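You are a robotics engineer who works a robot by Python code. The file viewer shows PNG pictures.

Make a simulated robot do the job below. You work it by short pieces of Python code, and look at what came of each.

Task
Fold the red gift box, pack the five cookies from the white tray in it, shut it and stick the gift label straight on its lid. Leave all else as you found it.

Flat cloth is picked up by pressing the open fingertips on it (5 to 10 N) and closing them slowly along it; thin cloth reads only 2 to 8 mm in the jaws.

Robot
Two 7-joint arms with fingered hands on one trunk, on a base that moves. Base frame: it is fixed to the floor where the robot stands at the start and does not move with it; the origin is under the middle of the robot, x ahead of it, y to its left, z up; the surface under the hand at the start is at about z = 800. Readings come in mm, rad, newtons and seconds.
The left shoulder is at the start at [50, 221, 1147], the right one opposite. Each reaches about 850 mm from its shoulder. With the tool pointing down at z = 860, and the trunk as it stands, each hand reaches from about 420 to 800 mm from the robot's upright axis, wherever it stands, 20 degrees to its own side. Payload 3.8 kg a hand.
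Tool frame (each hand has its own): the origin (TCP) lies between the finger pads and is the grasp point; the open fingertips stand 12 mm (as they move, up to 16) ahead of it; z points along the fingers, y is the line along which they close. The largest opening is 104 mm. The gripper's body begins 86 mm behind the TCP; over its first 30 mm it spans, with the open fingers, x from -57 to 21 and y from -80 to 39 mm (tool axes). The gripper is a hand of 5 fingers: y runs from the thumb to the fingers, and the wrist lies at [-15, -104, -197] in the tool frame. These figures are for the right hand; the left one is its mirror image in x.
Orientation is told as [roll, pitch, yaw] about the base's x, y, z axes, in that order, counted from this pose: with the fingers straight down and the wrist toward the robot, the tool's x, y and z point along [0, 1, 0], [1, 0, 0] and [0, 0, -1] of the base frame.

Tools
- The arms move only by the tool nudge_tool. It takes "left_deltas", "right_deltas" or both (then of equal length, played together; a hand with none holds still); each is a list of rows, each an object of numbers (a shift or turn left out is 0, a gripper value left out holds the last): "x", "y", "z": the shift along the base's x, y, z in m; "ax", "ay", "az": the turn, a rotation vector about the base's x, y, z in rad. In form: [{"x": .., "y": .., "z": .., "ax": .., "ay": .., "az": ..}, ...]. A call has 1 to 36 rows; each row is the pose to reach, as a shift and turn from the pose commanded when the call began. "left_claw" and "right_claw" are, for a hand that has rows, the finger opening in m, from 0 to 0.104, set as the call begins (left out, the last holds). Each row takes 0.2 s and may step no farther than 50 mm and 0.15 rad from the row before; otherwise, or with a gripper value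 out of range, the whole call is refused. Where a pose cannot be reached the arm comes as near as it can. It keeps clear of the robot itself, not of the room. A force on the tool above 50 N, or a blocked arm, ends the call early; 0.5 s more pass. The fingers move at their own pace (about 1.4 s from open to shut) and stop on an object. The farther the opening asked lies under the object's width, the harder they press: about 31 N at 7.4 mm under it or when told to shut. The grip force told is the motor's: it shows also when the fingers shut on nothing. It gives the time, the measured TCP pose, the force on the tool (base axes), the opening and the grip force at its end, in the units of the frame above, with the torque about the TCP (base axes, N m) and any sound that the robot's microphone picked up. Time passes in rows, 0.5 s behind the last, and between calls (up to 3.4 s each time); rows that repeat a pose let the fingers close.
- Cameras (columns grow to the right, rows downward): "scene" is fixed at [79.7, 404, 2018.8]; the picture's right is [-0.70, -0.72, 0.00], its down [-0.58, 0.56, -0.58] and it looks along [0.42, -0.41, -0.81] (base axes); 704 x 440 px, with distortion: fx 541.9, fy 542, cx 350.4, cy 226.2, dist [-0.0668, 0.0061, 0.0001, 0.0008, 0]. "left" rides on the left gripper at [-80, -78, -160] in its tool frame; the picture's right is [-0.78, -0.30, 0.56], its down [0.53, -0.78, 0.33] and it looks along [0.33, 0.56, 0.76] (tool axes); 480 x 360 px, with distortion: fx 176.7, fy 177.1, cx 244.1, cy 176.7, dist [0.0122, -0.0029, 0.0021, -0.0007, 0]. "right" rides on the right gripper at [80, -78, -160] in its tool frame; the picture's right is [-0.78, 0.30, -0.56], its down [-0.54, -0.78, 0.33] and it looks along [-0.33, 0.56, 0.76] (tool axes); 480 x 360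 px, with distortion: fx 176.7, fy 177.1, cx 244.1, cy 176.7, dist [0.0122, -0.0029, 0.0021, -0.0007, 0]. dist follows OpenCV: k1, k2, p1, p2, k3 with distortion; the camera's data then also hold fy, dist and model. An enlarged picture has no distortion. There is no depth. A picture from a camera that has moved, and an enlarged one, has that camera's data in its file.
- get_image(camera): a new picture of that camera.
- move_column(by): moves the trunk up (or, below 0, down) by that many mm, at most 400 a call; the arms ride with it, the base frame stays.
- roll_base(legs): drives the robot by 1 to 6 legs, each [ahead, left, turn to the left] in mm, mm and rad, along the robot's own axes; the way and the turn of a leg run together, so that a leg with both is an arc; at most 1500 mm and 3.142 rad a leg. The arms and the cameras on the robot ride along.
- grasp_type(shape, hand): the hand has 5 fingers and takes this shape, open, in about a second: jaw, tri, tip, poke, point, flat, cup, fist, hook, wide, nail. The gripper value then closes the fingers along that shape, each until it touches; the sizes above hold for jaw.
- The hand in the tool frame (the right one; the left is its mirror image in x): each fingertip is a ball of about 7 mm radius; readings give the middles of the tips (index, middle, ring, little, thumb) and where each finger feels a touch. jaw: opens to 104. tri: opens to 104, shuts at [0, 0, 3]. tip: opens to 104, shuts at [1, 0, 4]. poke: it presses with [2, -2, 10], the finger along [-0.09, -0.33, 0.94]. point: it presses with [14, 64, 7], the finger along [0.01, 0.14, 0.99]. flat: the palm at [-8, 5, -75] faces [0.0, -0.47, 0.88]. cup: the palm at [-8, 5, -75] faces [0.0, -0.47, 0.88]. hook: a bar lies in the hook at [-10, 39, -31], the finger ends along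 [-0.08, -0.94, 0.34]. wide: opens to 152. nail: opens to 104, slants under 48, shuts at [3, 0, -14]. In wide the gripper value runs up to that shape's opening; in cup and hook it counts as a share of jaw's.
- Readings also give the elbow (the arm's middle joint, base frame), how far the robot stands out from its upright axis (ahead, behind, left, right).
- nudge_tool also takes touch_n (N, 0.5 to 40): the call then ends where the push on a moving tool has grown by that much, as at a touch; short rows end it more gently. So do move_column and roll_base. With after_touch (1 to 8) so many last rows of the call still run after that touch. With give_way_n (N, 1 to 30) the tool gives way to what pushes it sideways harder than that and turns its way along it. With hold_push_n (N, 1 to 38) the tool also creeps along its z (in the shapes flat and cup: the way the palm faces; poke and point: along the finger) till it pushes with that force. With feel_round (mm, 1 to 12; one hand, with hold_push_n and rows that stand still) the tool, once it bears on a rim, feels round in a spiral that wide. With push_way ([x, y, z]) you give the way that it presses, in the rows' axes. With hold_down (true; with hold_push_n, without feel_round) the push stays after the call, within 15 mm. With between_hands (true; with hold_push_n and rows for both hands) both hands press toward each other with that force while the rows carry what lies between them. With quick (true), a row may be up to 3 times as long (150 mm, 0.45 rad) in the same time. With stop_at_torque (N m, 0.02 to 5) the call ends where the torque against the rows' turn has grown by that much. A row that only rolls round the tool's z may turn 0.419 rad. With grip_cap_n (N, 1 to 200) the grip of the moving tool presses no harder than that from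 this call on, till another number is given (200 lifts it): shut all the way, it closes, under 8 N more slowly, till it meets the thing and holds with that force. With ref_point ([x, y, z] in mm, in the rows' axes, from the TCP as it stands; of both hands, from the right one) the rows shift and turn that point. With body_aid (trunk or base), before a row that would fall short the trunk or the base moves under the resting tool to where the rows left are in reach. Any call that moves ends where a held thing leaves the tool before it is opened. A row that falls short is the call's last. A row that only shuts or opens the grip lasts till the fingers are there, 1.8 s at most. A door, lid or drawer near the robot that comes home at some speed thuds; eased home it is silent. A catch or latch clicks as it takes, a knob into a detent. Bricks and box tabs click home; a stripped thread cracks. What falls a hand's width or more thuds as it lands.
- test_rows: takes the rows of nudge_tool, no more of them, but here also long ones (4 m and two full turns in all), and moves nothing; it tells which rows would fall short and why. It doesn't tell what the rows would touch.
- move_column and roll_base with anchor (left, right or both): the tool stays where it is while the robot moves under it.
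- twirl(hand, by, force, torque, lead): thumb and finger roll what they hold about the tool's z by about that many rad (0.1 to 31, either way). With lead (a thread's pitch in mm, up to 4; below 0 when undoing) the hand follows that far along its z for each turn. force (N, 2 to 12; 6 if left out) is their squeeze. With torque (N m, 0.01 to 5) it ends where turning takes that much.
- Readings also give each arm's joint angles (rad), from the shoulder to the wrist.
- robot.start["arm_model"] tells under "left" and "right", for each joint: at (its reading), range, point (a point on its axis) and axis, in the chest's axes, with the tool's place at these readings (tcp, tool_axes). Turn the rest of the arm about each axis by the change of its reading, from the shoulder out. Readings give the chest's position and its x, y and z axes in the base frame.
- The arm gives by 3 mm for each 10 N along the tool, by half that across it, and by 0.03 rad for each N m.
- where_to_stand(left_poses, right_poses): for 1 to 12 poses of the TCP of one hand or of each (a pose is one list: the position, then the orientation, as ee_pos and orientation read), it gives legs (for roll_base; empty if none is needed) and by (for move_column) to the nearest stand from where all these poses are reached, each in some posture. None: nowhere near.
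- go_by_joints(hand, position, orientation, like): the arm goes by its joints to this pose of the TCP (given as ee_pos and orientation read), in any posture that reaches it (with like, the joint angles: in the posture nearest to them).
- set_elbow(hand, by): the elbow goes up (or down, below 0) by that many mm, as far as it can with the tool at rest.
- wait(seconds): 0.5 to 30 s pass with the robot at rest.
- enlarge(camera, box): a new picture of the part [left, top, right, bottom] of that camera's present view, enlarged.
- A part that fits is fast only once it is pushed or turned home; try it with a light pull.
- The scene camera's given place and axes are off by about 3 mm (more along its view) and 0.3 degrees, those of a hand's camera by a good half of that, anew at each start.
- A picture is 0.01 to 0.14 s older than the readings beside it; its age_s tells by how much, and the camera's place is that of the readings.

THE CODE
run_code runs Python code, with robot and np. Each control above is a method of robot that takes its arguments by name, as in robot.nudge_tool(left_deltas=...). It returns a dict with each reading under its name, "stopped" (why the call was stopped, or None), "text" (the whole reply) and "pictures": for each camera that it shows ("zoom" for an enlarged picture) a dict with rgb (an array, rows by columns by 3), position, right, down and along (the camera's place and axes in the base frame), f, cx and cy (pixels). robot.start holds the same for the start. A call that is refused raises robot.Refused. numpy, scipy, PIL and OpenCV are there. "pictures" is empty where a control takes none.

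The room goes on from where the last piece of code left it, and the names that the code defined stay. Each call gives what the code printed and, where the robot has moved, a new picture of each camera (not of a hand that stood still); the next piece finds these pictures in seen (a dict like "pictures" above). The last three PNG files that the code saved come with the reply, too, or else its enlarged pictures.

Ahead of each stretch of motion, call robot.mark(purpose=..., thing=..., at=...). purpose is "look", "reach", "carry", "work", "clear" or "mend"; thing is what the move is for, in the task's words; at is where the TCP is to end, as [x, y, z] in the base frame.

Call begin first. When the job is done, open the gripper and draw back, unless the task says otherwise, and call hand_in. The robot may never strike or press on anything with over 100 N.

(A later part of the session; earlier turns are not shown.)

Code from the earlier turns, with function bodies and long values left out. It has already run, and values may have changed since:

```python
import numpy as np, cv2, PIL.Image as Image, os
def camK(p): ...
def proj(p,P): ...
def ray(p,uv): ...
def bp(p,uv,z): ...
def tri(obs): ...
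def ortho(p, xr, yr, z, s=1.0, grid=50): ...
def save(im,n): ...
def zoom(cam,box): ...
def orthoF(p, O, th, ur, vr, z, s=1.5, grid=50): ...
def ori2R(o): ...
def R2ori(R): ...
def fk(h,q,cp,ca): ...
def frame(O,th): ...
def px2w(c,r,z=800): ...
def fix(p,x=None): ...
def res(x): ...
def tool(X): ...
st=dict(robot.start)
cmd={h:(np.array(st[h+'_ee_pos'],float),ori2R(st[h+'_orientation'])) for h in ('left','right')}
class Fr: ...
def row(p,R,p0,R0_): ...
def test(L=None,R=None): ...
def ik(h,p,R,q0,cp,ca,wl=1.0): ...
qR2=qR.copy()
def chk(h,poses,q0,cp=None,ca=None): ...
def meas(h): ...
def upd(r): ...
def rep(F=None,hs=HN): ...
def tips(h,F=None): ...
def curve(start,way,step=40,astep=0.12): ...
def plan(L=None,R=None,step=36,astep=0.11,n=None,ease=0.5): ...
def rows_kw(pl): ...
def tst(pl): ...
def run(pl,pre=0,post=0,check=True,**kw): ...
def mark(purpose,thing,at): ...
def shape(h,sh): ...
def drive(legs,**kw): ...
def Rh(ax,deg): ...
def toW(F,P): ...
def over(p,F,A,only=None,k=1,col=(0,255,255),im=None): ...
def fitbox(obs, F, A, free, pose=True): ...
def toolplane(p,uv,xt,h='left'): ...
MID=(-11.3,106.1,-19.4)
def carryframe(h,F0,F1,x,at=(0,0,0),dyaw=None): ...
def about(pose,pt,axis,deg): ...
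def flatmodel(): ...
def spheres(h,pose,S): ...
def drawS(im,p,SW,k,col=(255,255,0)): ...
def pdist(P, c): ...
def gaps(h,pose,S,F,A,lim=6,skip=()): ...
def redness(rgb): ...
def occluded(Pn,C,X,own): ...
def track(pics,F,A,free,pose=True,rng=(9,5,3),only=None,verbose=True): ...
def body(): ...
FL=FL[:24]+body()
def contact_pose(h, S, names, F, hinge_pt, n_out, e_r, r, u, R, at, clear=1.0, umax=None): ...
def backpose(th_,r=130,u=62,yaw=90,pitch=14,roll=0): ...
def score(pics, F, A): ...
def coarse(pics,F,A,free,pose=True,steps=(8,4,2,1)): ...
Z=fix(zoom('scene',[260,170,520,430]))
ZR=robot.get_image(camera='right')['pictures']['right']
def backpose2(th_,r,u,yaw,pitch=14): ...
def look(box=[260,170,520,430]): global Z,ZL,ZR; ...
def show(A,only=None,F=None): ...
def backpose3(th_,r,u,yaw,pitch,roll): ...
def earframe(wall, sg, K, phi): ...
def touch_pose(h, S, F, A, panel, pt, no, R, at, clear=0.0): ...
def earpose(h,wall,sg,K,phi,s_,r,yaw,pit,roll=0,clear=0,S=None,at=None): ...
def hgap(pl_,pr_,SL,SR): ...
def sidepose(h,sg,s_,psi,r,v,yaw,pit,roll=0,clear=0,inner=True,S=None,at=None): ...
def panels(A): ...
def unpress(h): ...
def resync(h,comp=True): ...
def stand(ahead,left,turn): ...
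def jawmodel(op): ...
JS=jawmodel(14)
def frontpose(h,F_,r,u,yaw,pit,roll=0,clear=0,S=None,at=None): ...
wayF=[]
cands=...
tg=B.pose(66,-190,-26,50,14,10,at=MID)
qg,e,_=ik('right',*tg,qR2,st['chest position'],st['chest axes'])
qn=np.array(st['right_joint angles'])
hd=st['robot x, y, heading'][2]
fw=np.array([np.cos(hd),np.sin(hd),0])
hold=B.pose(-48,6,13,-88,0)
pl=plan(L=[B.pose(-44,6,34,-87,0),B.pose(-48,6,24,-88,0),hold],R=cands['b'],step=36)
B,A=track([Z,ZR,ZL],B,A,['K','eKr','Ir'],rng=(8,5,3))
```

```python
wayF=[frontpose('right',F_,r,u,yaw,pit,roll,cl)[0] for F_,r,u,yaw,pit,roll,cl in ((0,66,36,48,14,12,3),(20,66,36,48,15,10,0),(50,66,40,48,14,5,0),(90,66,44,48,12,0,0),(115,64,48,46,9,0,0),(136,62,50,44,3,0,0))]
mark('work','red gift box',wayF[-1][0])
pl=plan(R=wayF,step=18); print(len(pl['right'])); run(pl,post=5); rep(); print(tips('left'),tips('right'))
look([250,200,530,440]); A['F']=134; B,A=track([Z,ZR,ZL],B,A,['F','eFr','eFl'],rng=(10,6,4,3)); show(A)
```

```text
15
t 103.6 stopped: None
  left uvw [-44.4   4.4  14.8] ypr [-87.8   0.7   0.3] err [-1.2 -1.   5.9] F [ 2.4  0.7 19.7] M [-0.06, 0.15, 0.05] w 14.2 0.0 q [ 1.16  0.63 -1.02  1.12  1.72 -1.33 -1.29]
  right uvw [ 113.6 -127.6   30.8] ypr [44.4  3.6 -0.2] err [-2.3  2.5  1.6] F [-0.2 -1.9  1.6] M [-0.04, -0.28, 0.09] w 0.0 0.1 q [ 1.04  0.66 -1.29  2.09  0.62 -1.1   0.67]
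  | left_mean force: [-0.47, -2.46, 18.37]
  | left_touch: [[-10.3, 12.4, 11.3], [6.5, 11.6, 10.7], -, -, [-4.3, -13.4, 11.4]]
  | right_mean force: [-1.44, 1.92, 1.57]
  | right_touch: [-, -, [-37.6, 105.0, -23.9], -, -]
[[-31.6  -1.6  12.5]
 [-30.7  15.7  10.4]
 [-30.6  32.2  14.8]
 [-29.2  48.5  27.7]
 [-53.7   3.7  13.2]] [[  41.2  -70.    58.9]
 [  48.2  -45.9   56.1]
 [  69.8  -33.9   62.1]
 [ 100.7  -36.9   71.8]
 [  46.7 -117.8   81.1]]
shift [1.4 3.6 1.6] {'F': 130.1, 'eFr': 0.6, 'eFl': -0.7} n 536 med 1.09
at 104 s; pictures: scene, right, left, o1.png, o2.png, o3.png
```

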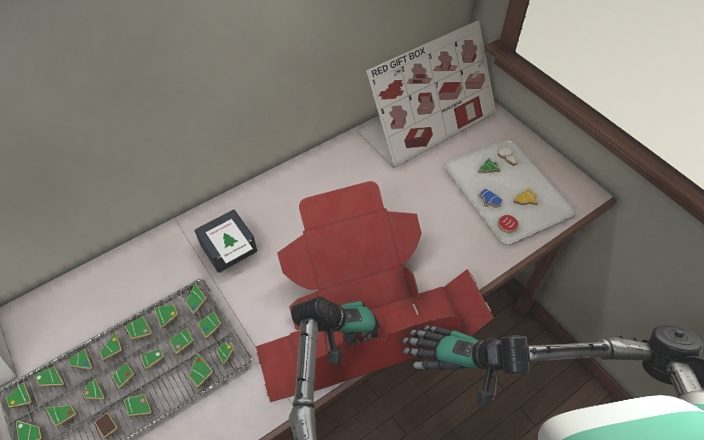

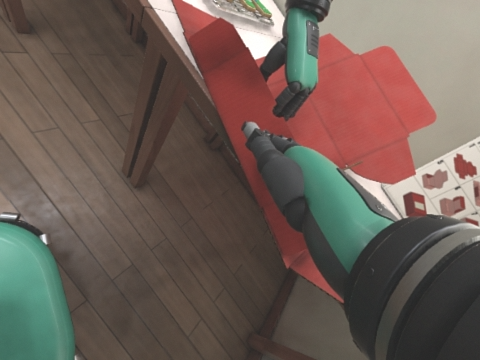

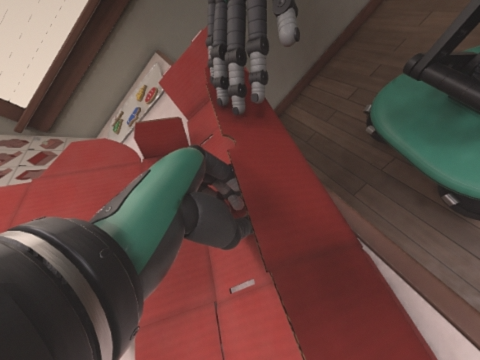

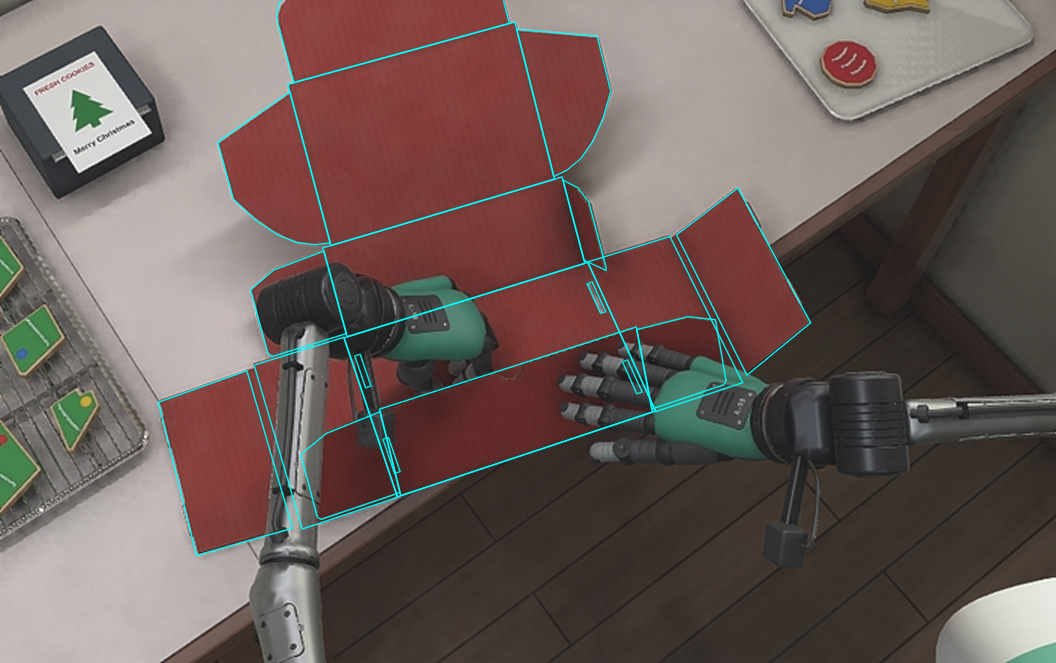

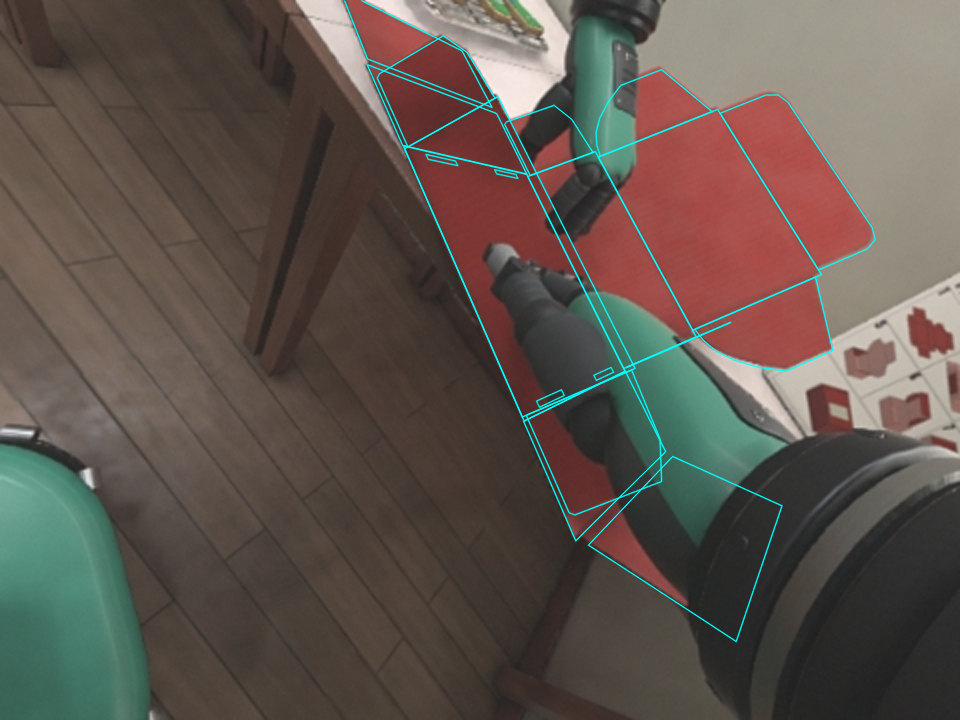

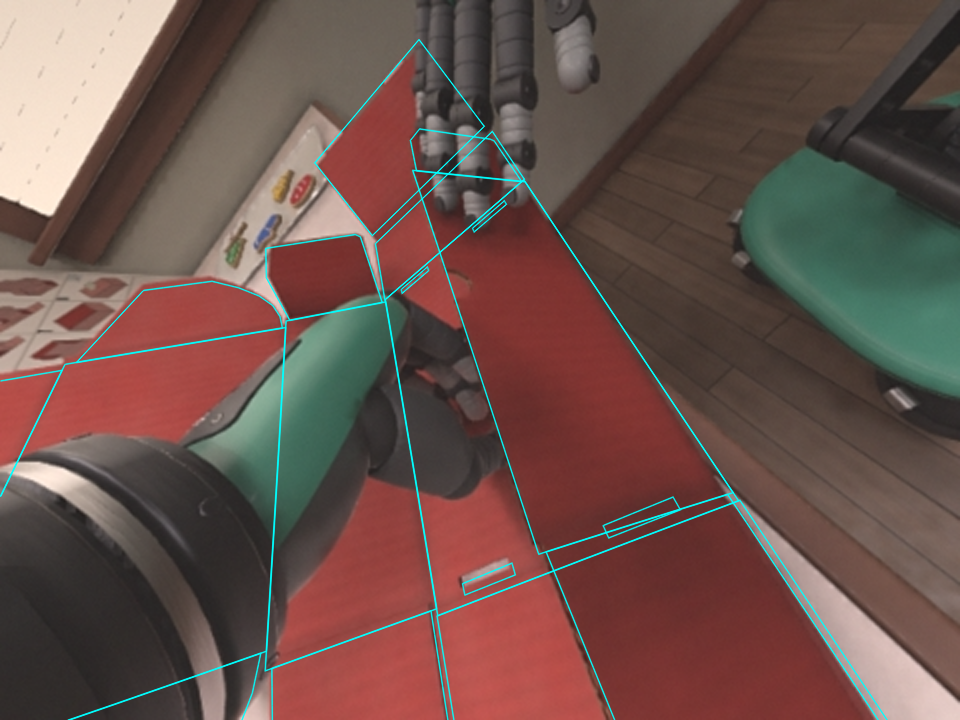

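```python
p0=cmd['right']; no=np.array([0,-np.sin(np.radians(134)),-np.cos(np.radians(134))])
run(plan(R=[(p0[0]-B.V(*no)*7,p0[1])],step=5),post=1)
for t_ in (2,6,2):
    r=upd(robot.wait(seconds=t_)); f=np.array(r.get('right_mean force',r['right_ft_force'])); print(r['clock'],f,np.linalg.norm(f).round(2),r['right_moment'])
look([250,200,530,440]); B,A=track([Z,ZR,ZL],B,A,['F','eFr','eFl','Ir','eKr','K'],rng=(8,5,3))
```

```text
106.9 [-0.82  0.69  2.46] 2.68 [-0.06, -0.24, 0.12]
112.9 [-1.53  0.82  1.32] 2.18 [-0.02, -0.19, 0.09]
114.9 [-1.85  0.77  1.03] 2.25 [-0.03, -0.2, 0.04]
shift [-0.2  0.3 -0. ] {'F': 135.8, 'eFr': 0.0, 'eFl': -4.4, 'Ir': 52.8, 'eKr': 90.5, 'K': 37.5} n 549 med 0.95
at 115 s; pictures: scene, right, 246_zoom.png
```

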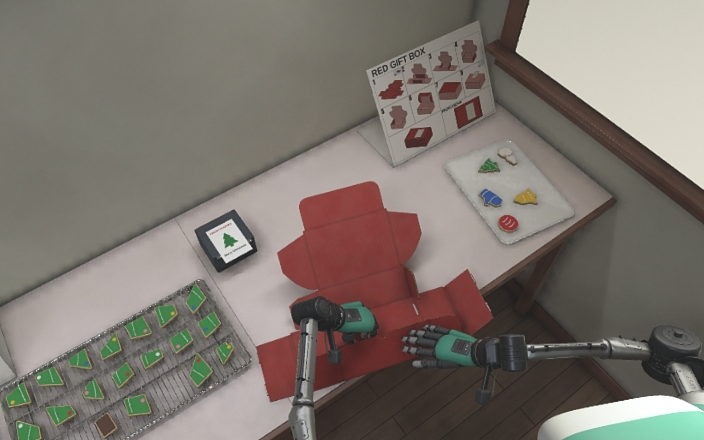

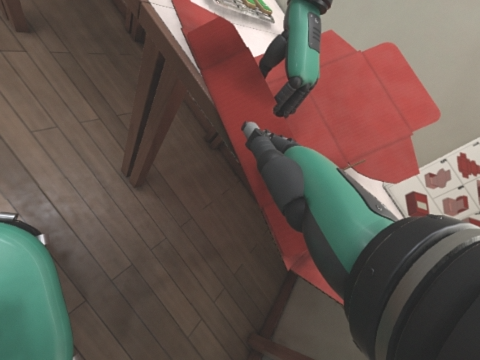

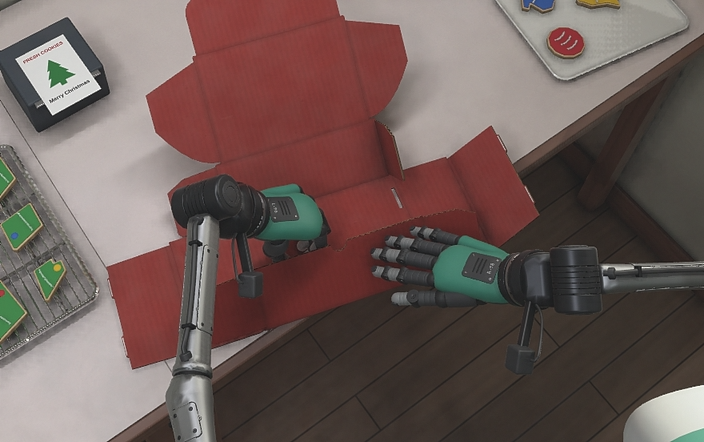

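```python
A['eFl']=0;A['eFr']=0
way=[frontpose('right',F_,r,u,yaw,pit,roll,cl)[0] for F_,r,u,yaw,pit,roll,cl in ((115,62,52,44,4,0,0),(90,60,62,44,3,0,0),(66,56,85,44,0,0,4))]
p,n,A_=earpose('right','F',1,66,0,36,44,45,-5,clear=8); way.append(p); print(n,B.inv(p[0]+p[1]@MID).round())
mark('reach','red gift box',way[-1][0])
run(plan(R=way,step=24)); rep(); print(tips('right'))
look([250,200,530,440]); A['F']=76; _,A=coarse([Z],B,A,['F'],pose=False,steps=(4,2,1)); B,A=track([Z,ZR,ZL],B,A,['F','eFr','eFl'],rng=(10,6,4,3)); show(A)
```

```text
r0 [ 152. -121.   31.]
t 118.0 stopped: None
  left uvw [-48.5   1.8  14.3] ypr [-89.3   0.3   0.2] err [0.1 1.6 5.4] F [-1.4 -1.  19.4] M [0.23, 0.02, -0.04] w 14.2 0.2 q [ 1.17  0.63 -1.02  1.12  1.71 -1.34 -1.28]
  right uvw [ 219.7 -205.5   21.3] ypr [45.  -5.   0.1] err [-0.6  0.   0.8] F [-0.1 -0.2  0.1] M [-0.01, 0.01, -0.01] w 0.0 0.1 q [ 0.99  1.07 -1.27  2.37  0.81 -1.07  0.55]
  | left_touch: [[-10.2, 14.8, 11.8], -, -, -, [-2.4, -18.1, 12.2]]
[[ 144.8 -146.3   34.2]
 [ 151.6 -122.6   30.9]
 [ 173.2 -111.6   36.2]
 [ 202.2 -111.1   50.7]
 [ 148.  -191.4   63.2]]
coarse [0. 0. 0.] {'F': np.float64(78.0)} 2844.5
shift [ 0.  -0.3 -0. ] {'F': 80.9, 'eFr': 2.7, 'eFl': -0.1} n 503 med 0.99
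at 118 s; pictures: scene, right, o1.png, o2.png, o3.png
```

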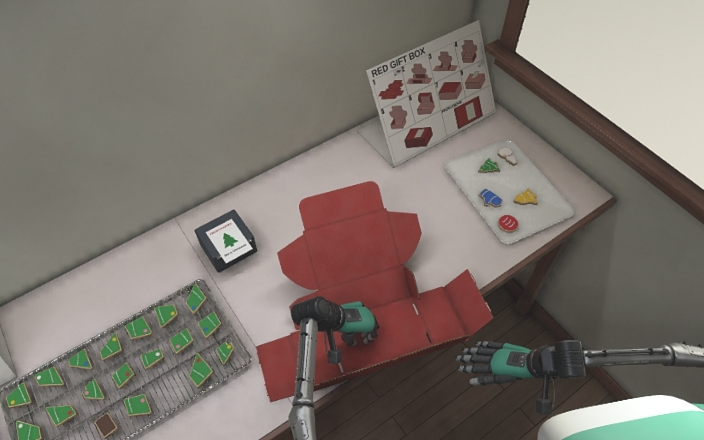

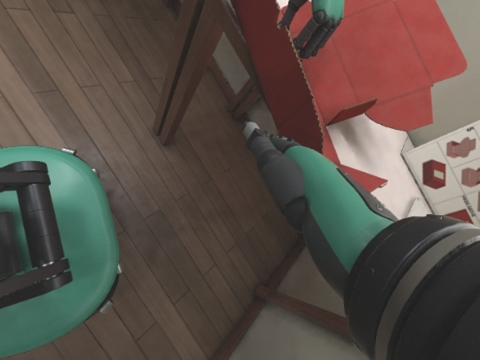

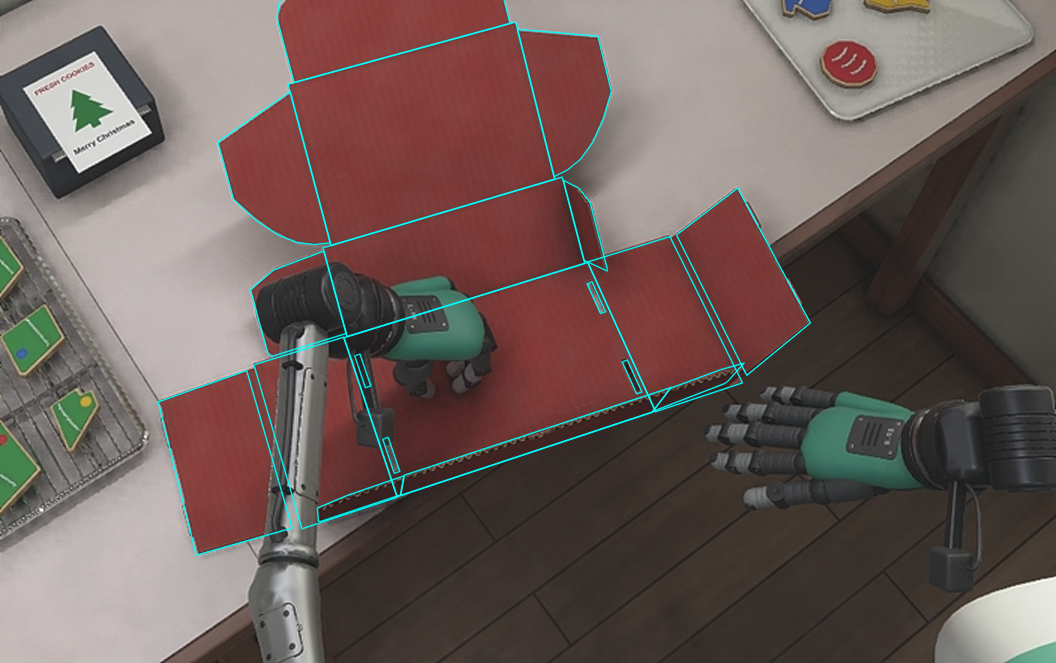

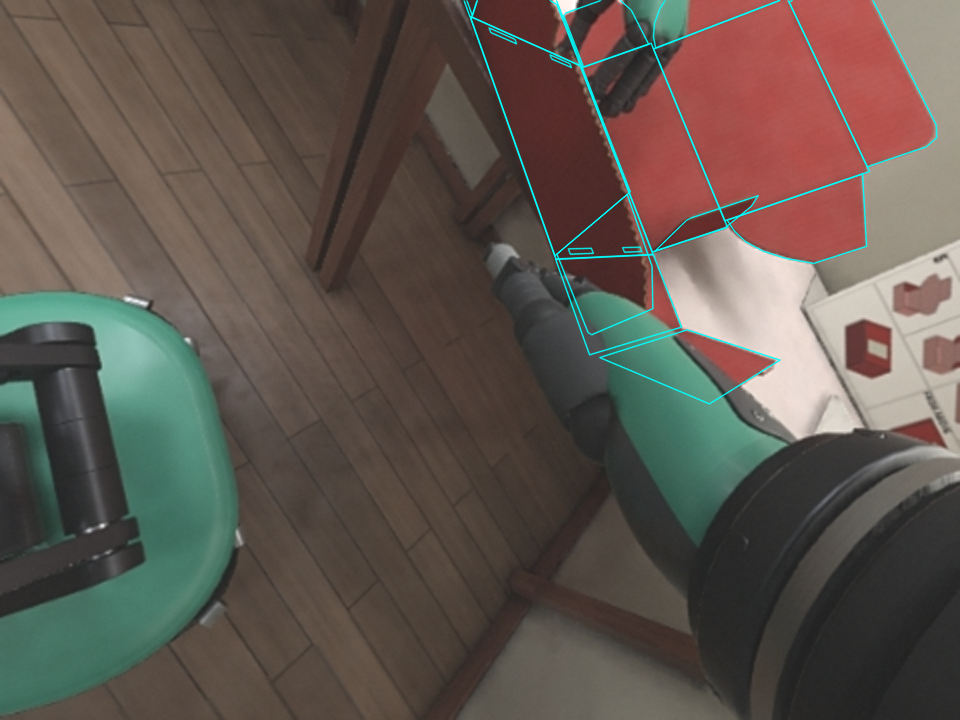

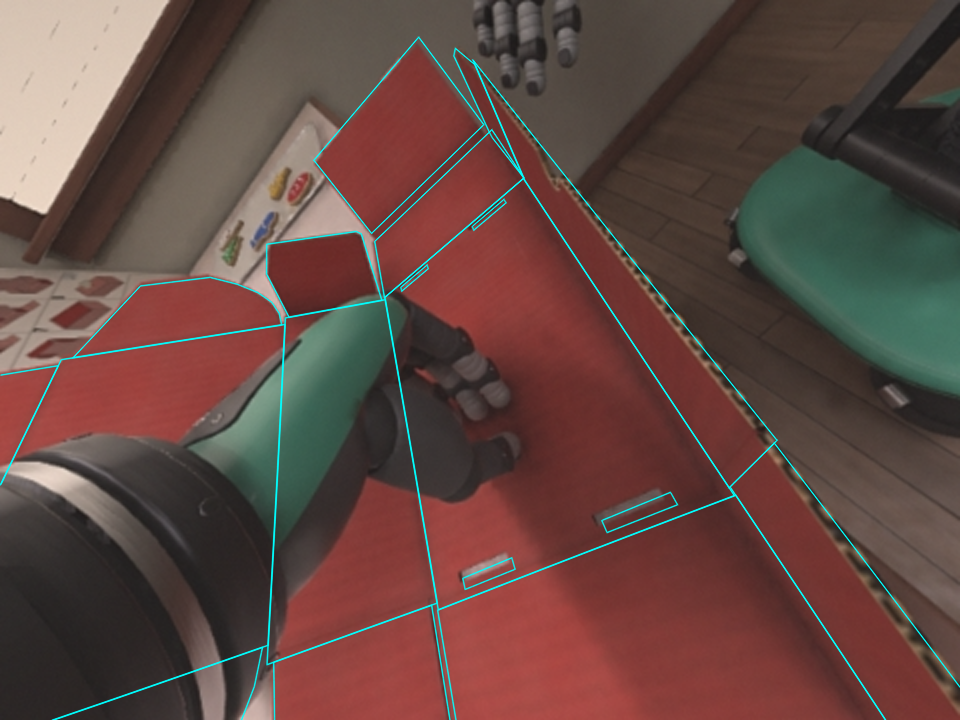

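```python
way=[frontpose('right',F_,r,u,yaw,pit,roll,cl)[0] for F_,r,u,yaw,pit,roll,cl in ((82,58,75,44,2,0,2),(112,62,54,44,4,0,0),(140,62,50,44,3,0,0))]
mark('work','red gift box',way[-1][0])
run(plan(R=way,step=24),post=2); rep(hs=['right'])
look([250,200,530,440]); _,A1=track([Z,ZR,ZL],B,dict(A,F=137),['F','eFr','eFl'],rng=(8,5,3))
for t_ in (4,8,12,16):
    r=upd(robot.wait(seconds=t_)); print(r['clock'],r['right_ft_force'],r['right_moment'],[l for l in r['text'].split('\n') if 'mean' in l])
```

```text
t 120.3 stopped: None
  right uvw [ 113.7 -122.9   27.9] ypr [44.3  3.3 -0.3] err [-1.8  2.   1.9] F [-0.5 -1.7  0.3] M [-0.06, -0.12, 0.12] w 0.0 0.1 q [ 1.05  0.68 -1.28  2.05  0.67 -1.06  0.6 ]
  | left_mean force: [-0.03, 0.41, 19.09]
  | left_touch: [[-10.5, 15.0, 11.4], -, -, -, [-3.0, -18.2, 11.9]]
  | right_mean force: [-1.32, 0.79, 0.98]
  | right_touch: [-, -, [-37.6, 105.1, -23.1], -, -]
shift [ 0.1 -0.1  0. ] {'F': 137.8, 'eFr': -2.4, 'eFl': -3.5} n 553 med 1.02
124.3 [-2.1, 0.8, 0.9] [0.0, -0.2, 0.06] ['left_mean force: [0.08, 0.65, 18.76]', 'right_mean force: [-1.52, 0.85, 1.12]']
132.3 [-1.1, 0.1, 1.4] [-0.02, -0.22, 0.07] ['left_mean force: [0.64, 0.46, 18.61]', 'right_mean force: [-1.26, 0.48, 1.39]']
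144.3 [0.4, -0.1, 1.5] [-0.07, -0.21, 0.1] ['left_mean force: [0.21, 0.19, 18.69]', 'right_mean force: [-1.05, 0.61, 1.53]']
160.3 [-0.4, 0.6, 2.1] [-0.04, -0.19, 0.09] ['left_mean force: [0.24, 0.52, 18.87]', 'right_mean force: [-1.38, 0.5, 1.43]']
at 160 s; pictures: scene, right, 258_zoom.png
```

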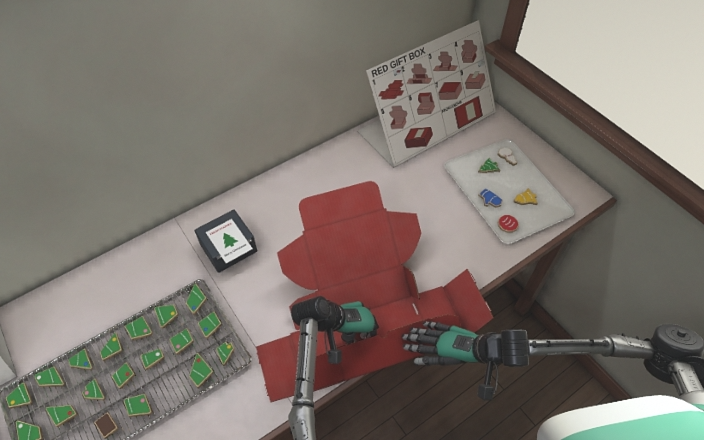

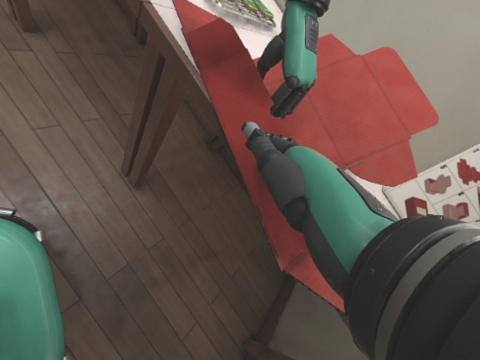

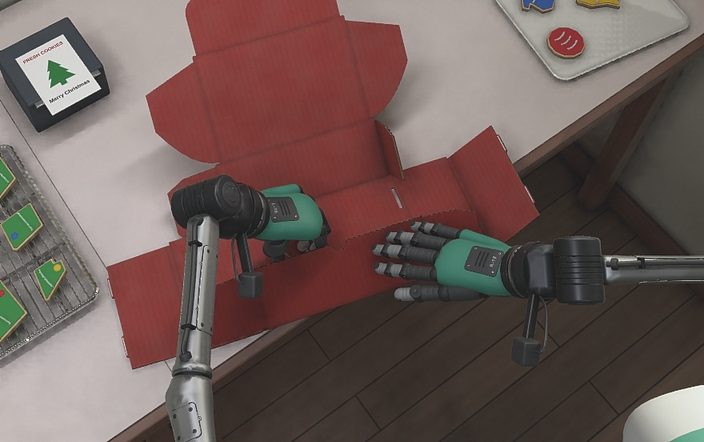

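```python
back=[frontpose('right',F_,r,u,yaw,pit,roll,cl)[0] for F_,r,u,yaw,pit,roll,cl in ((115,62,52,44,4,0,0),(90,58,66,44,3,0,0),(76,50,100,44,0,0,4))]
back.append(earpose('right','F',1,80,0,38,36,45,-5,clear=6)[0])
q0=np.array(st['right_joint angles']); wayE=[]; hl=meas('left')
for F_,phi,s_,r,yaw,pit,roll in ((95,20,42,36,48,-8,0),(90,50,48,36,58,-14,0),(80,90,50,36,72,-20,0),(70,125,50,38,88,-27,0),(63,155,48,40,98,-32,0),(58,174,46,42,102,-34,0)):
    p,n,A_=earpose('right','F',1,F_,phi,s_,r,yaw,pit,roll); wayE.append(p); print(F_,phi,n,B.inv(p[0]+p[1]@MID).round(),gaps('right',p,FL,B,dict(A,**A_),8),hgap(hl,p,JS,FL)); q0=chk('right',[p],q0)
print(tst(plan(R=back+wayE,step=45,astep=.14)))
```

```text
95 20 r0 [159. -71.  38.] {'eFr': ('r0', 1.0)} (174.2, 'm2', 'm0')
   r [ 1.09  1.01 -1.23  2.18  1.04 -1.11  0.33] err 0.0 elbow [-151. -391. 1047.] wrist [ 120. -205. 1043.]
90 50 m0 [153. -46.  38.] {'eFr': ('m0', 1.0)} (158.9, 'm2', 'm0')
   r [ 1.26  0.89 -1.3   1.95  1.27 -1.19  0.03] err 0.0 elbow [-108. -386. 1063.] wrist [ 180. -226. 1061.]
80 90 i0 [125. -34.  46.] {'eFr': ('i0', 1.0)} (127.6, 'm2', 'm0')
   r [ 1.46  0.7  -1.42  1.7   1.45 -1.29 -0.26] err 0.0 elbow [ -49. -367. 1088.] wrist [ 245. -218. 1085.]
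70 125 i0 [ 99. -43.  55.] {'eFr': ('i0', 1.0)} (105.9, 'm2', 'r0')
   r [ 1.61  0.52 -1.54  1.51  1.57 -1.4  -0.53] err 0.0 elbow [ 1.000e+00 -3.360e+02  1.119e+03] wrist [ 293. -186. 1109.]
63 155 i0 [ 80. -62.  55.] {'eFr': ('i0', 1.0)} (91.0, 'm2', 'r0')
   r [ 1.69  0.4  -1.62  1.45  1.61 -1.44 -0.65] err 0.0 elbow [  26. -312. 1137.] wrist [ 309. -145. 1117.]
58 174 i0 [ 72. -78.  51.] {'F': ('i0', 4.6), 'eFr': ('i0', 1.0)} (89.4, 'i2', 'r0')
   r [ 1.71  0.37 -1.65  1.47  1.61 -1.45 -0.66] err 0.0 elbow [  33. -305. 1142.] wrist [ 306. -123. 1116.]
every row is in reach
at 160 s; pictures: scene
```

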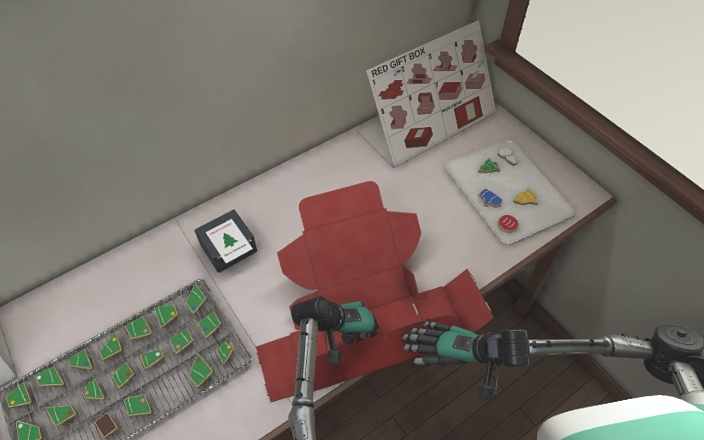

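```python
mark('reach','red gift box',back[-1][0])
run(plan(R=back,step=26))
look([250,200,530,440]); A['F']=82; B,A=track([Z,ZR,ZL],B,A,['F','eFr','eFl'],rng=(8,5,3))
wayE[-1]=earpose('right','F',1,58,170,46,42,102,-34,0)[0]
mark('work','red gift box',wayE[-1][0])
run(plan(R=wayE,step=20,astep=0.1),post=8); rep(); print(tips('right'))
look([300,230,500,400]); A1=dict(A,F=58,eFr=168); _,A1=track([Z,ZR,ZL],B,A1,['F','eFr'],rng=(12,8,5,3),pose=False); show(A1)
```

```text
shift [-0.3  0.2  0.1] {'F': 82.2, 'eFr': 1.7, 'eFl': -1.0} n 456 med 1.05
t 167.5 stopped: None
  left uvw [-46.9   2.8  15.8] ypr [-89.4   0.1   0.2] err [0.3 0.1 6.9] F [ 0.6 -0.5 18.1] M [0.17, -0.01, -0.06] w 16.7 0.1 q [ 1.17  0.63 -1.02  1.12  1.71 -1.34 -1.28]
  right uvw [171.6 -69.3  94.8] ypr [101.8 -33.7  -0.2] err [-2.   2.  -0.5] F [0.  0.2 0.2] M [0.06, 0.0, -0.03] w 96.0 0.0 q [ 1.49  0.35 -1.37  1.46  1.39 -1.62 -0.68]
  | left_mean force: [-0.83, -0.1, 19.13]
  | left_touch: [[-9.8, 16.2, 11.6], -, -, -, [-3.1, -18.1, 12.0]]
  | right_mean force: [0.43, -0.35, 0.11]
  | right_touch: [[17.6, 105.9, -26.8], -, -, -, -]
[[  79.6 -101.2   63.7]
 [  73.   -78.8   53.7]
 [  73.1  -55.7   60.8]
 [  79.2  -32.8   83.1]
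 [ 108.3 -124.3  102.2]]
shift [0. 0. 0.] {'F': 54.7, 'eFr': 167.1} n 336 med 1.1
at 168 s; pictures: scene, right, o1.png, o2.png, o3.png
```

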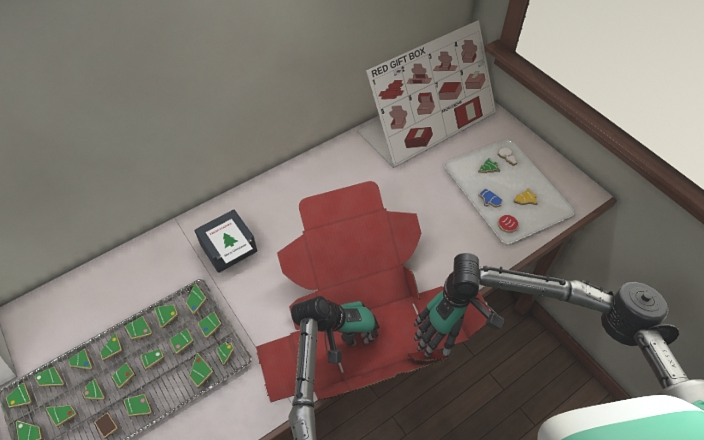

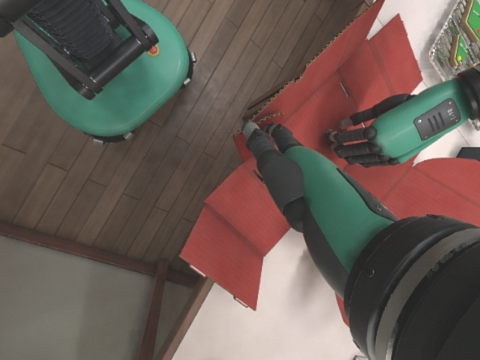

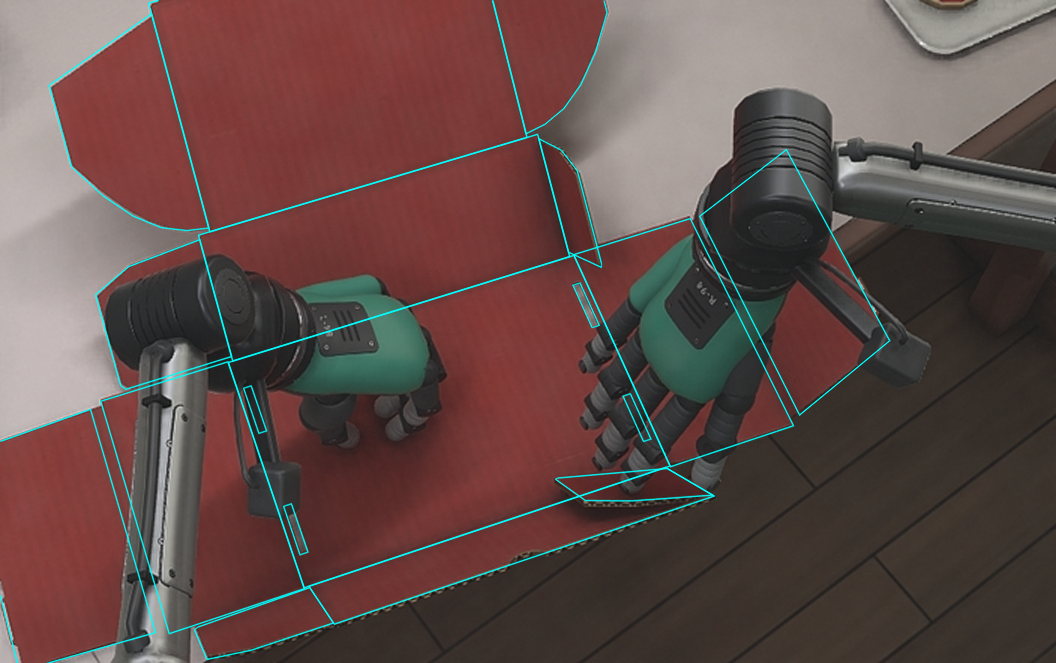

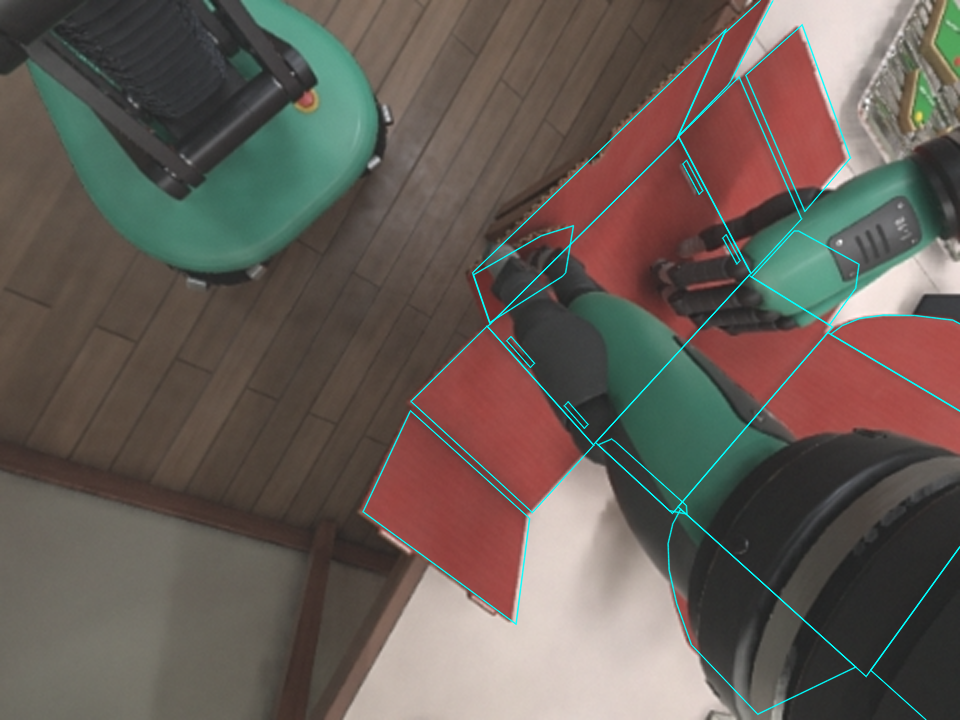

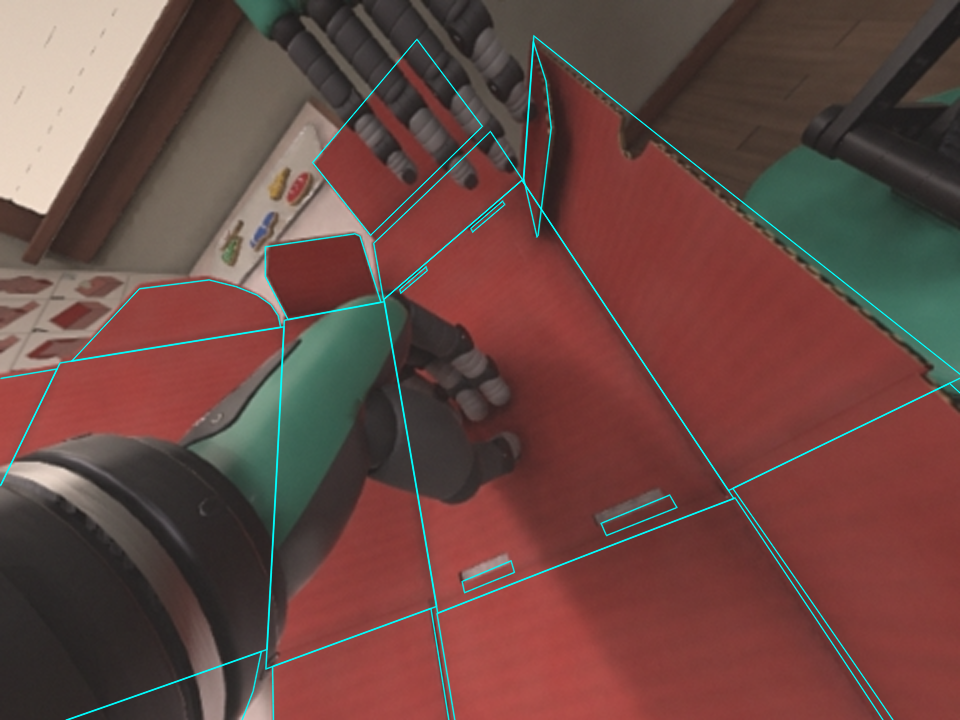

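```python
rel=[earpose('right','F',1,F_,phi,s_,r,yaw,pit,0,cl)[0] for F_,phi,s_,r,yaw,pit,cl in ((57,150,48,42,96,-30,0),(58,115,50,42,84,-25,0),(58,80,50,42,68,-18,3))]
A.update(F=58,eFr=92)
rel+=[B.pose(168,-105,48,54,-8,at=MID),B.pose(180,-122,5,50,6,5,at=MID),B.pose(180,-108,-22,48,14,8,at=MID)]
pl=plan(R=rel,step=26,astep=.12)
for p in pl['right']: print(B.inv(p[0]+p[1]@MID).round(),gaps('right',p,FL,B,A,8))
q0=np.array(st['right_joint angles']); wayS=[]
for s_,r,v,yaw,pit,roll,cl in ((0,54,-58,48,15,8,3),(20,56,-52,52,14,5,0),(50,60,-42,62,12,0,0),(85,62,-32,76,10,0,0),(105,62,-26,82,9,0,0),(118,62,-22,85,8,0,0)):
    p,n,A_=sidepose('right',1,s_,52,r,v,yaw,pit,roll,cl,inner=False); wayS.append(p); print(s_,n,B.inv(p[0]+p[1]@MID).round(),gaps('right',p,FL,B,A_,8),gaps('left',meas('left'),JS,B,A_,15)); 
print(tst(plan(R=rel+wayS,step=45,astep=.14)))
```

```text
[ 77. -72.  55.] {'eFr': ('m0.5', 1.6)}
[ 82. -68.  58.] {'eFr': ('m0.5', -4.2)}
[ 91. -62.  61.] {'eFr': ('m0.5', -4.1)}
[101. -58.  63.] {'eFr': ('m0.22', -10.0)}
[111. -55.  65.] {'eFr': ('i0', -7.7)}
[123. -55.  65.] {'eFr': ('m0', 1.3)}
[135. -59.  63.] {}
[148. -72.  60.] {}
[160. -90.  55.] {}
[ 168. -105.   48.] {}
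[ 172. -113.   37.] {}
[ 176. -119.   22.] {}
[ 180. -122.    7.] {}
[ 181. -120.   -4.] {}
[ 181. -114.  -14.] {}
[ 180. -108.  -22.] {}
0 m0.5 [172. -58. -18.] {'Sr': ('m0.5', 4.0)} {'base': ('m0', 1.4), 'table': ('m0', 4.4)}
20 i0 [176. -52.   7.] {'Sr': ('i0', 1.0)} {'base': ('m0', 1.4), 'table': ('m0', 4.4)}
50 i0 [166. -42.  40.] {'Sr': ('i0', 1.0)} {'base': ('m0', 1.4), 'table': ('m0', 4.4)}
85 m0 [133. -32.  63.] {'Sr': ('m0', 1.0)} {'base': ('m0', 1.4), 'table': ('m0', 4.4)}
105 m0 [111. -26.  64.] {'eFr': ('m0', -3.4), 'Sr': ('m0', 1.0)} {'base': ('m0', 1.4), 'table': ('m0', 4.4)}
118 m0 [ 97. -22.  61.] {'eFr': ('m0.22', -1.0), 'Sr': ('m0', 1.0)} {'base': ('m0', 1.4), 'table': ('m0', 4.4), 'Ir': ('i4', 6.4)}
every row is in reach
at 168 s; pictures: scene
```

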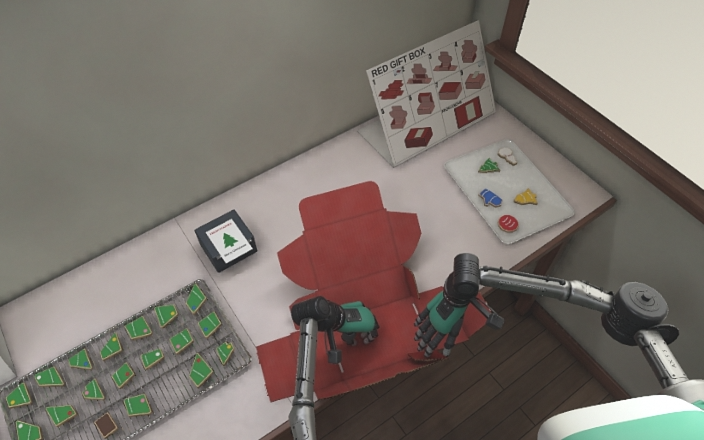

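```python
mark('reach','red gift box',rel[-1][0])
run(pl); rep(); print(tips('right'))
look([270,200,530,420]); _,A=coarse([Z],B,A,['F'],pose=False,steps=(4,2)); B,A=track([Z,ZR,ZL],B,A,['F','eFr','eKr','K','Ir'],rng=(10,6,4,3)); show(A)
```

```text
t 171.2 stopped: None
  left uvw [-48.3   2.3  14.3] ypr [-89.3  -0.1   0.3] err [0.5 1.5 5.4] F [-1.   0.9 17.6] M [0.15, 0.01, 0.0] w 15.5 0.1 q [ 1.17  0.63 -1.02  1.12  1.71 -1.34 -1.28]
  right uvw [ 243.9 -185.6  -64.8] ypr [48.  13.9  7.8] err [-1.1  0.6 -0. ] F [-0.1 -0.5  0.5] M [0.0, 0.02, 0.0] w 0.0 0.0 q [ 0.71  1.22 -1.31  2.1   0.84 -0.28  0.25]
  | left_touch: [[-10.1, 11.9, 12.4], -, -, -, [-4.4, -17.5, 12.8]]
[[ 172.9 -134.   -16.9]
 [ 180.8 -110.4  -21.4]
 [ 201.8  -98.7  -23.3]
 [ 234.1  -97.1  -19.1]
 [ 189.5 -182.3   -0.6]]
coarse [0. 0. 0.] {'F': np.float64(66.0)} 3034.0
shift [-0.9 -0.  -0. ] {'F': 66.1, 'eFr': 93.6, 'eKr': 89.8, 'K': 37.9, 'Ir': 52.1} n 419 med 0.94
at 171 s; pictures: scene, right, o1.png, o2.png, o3.png
```

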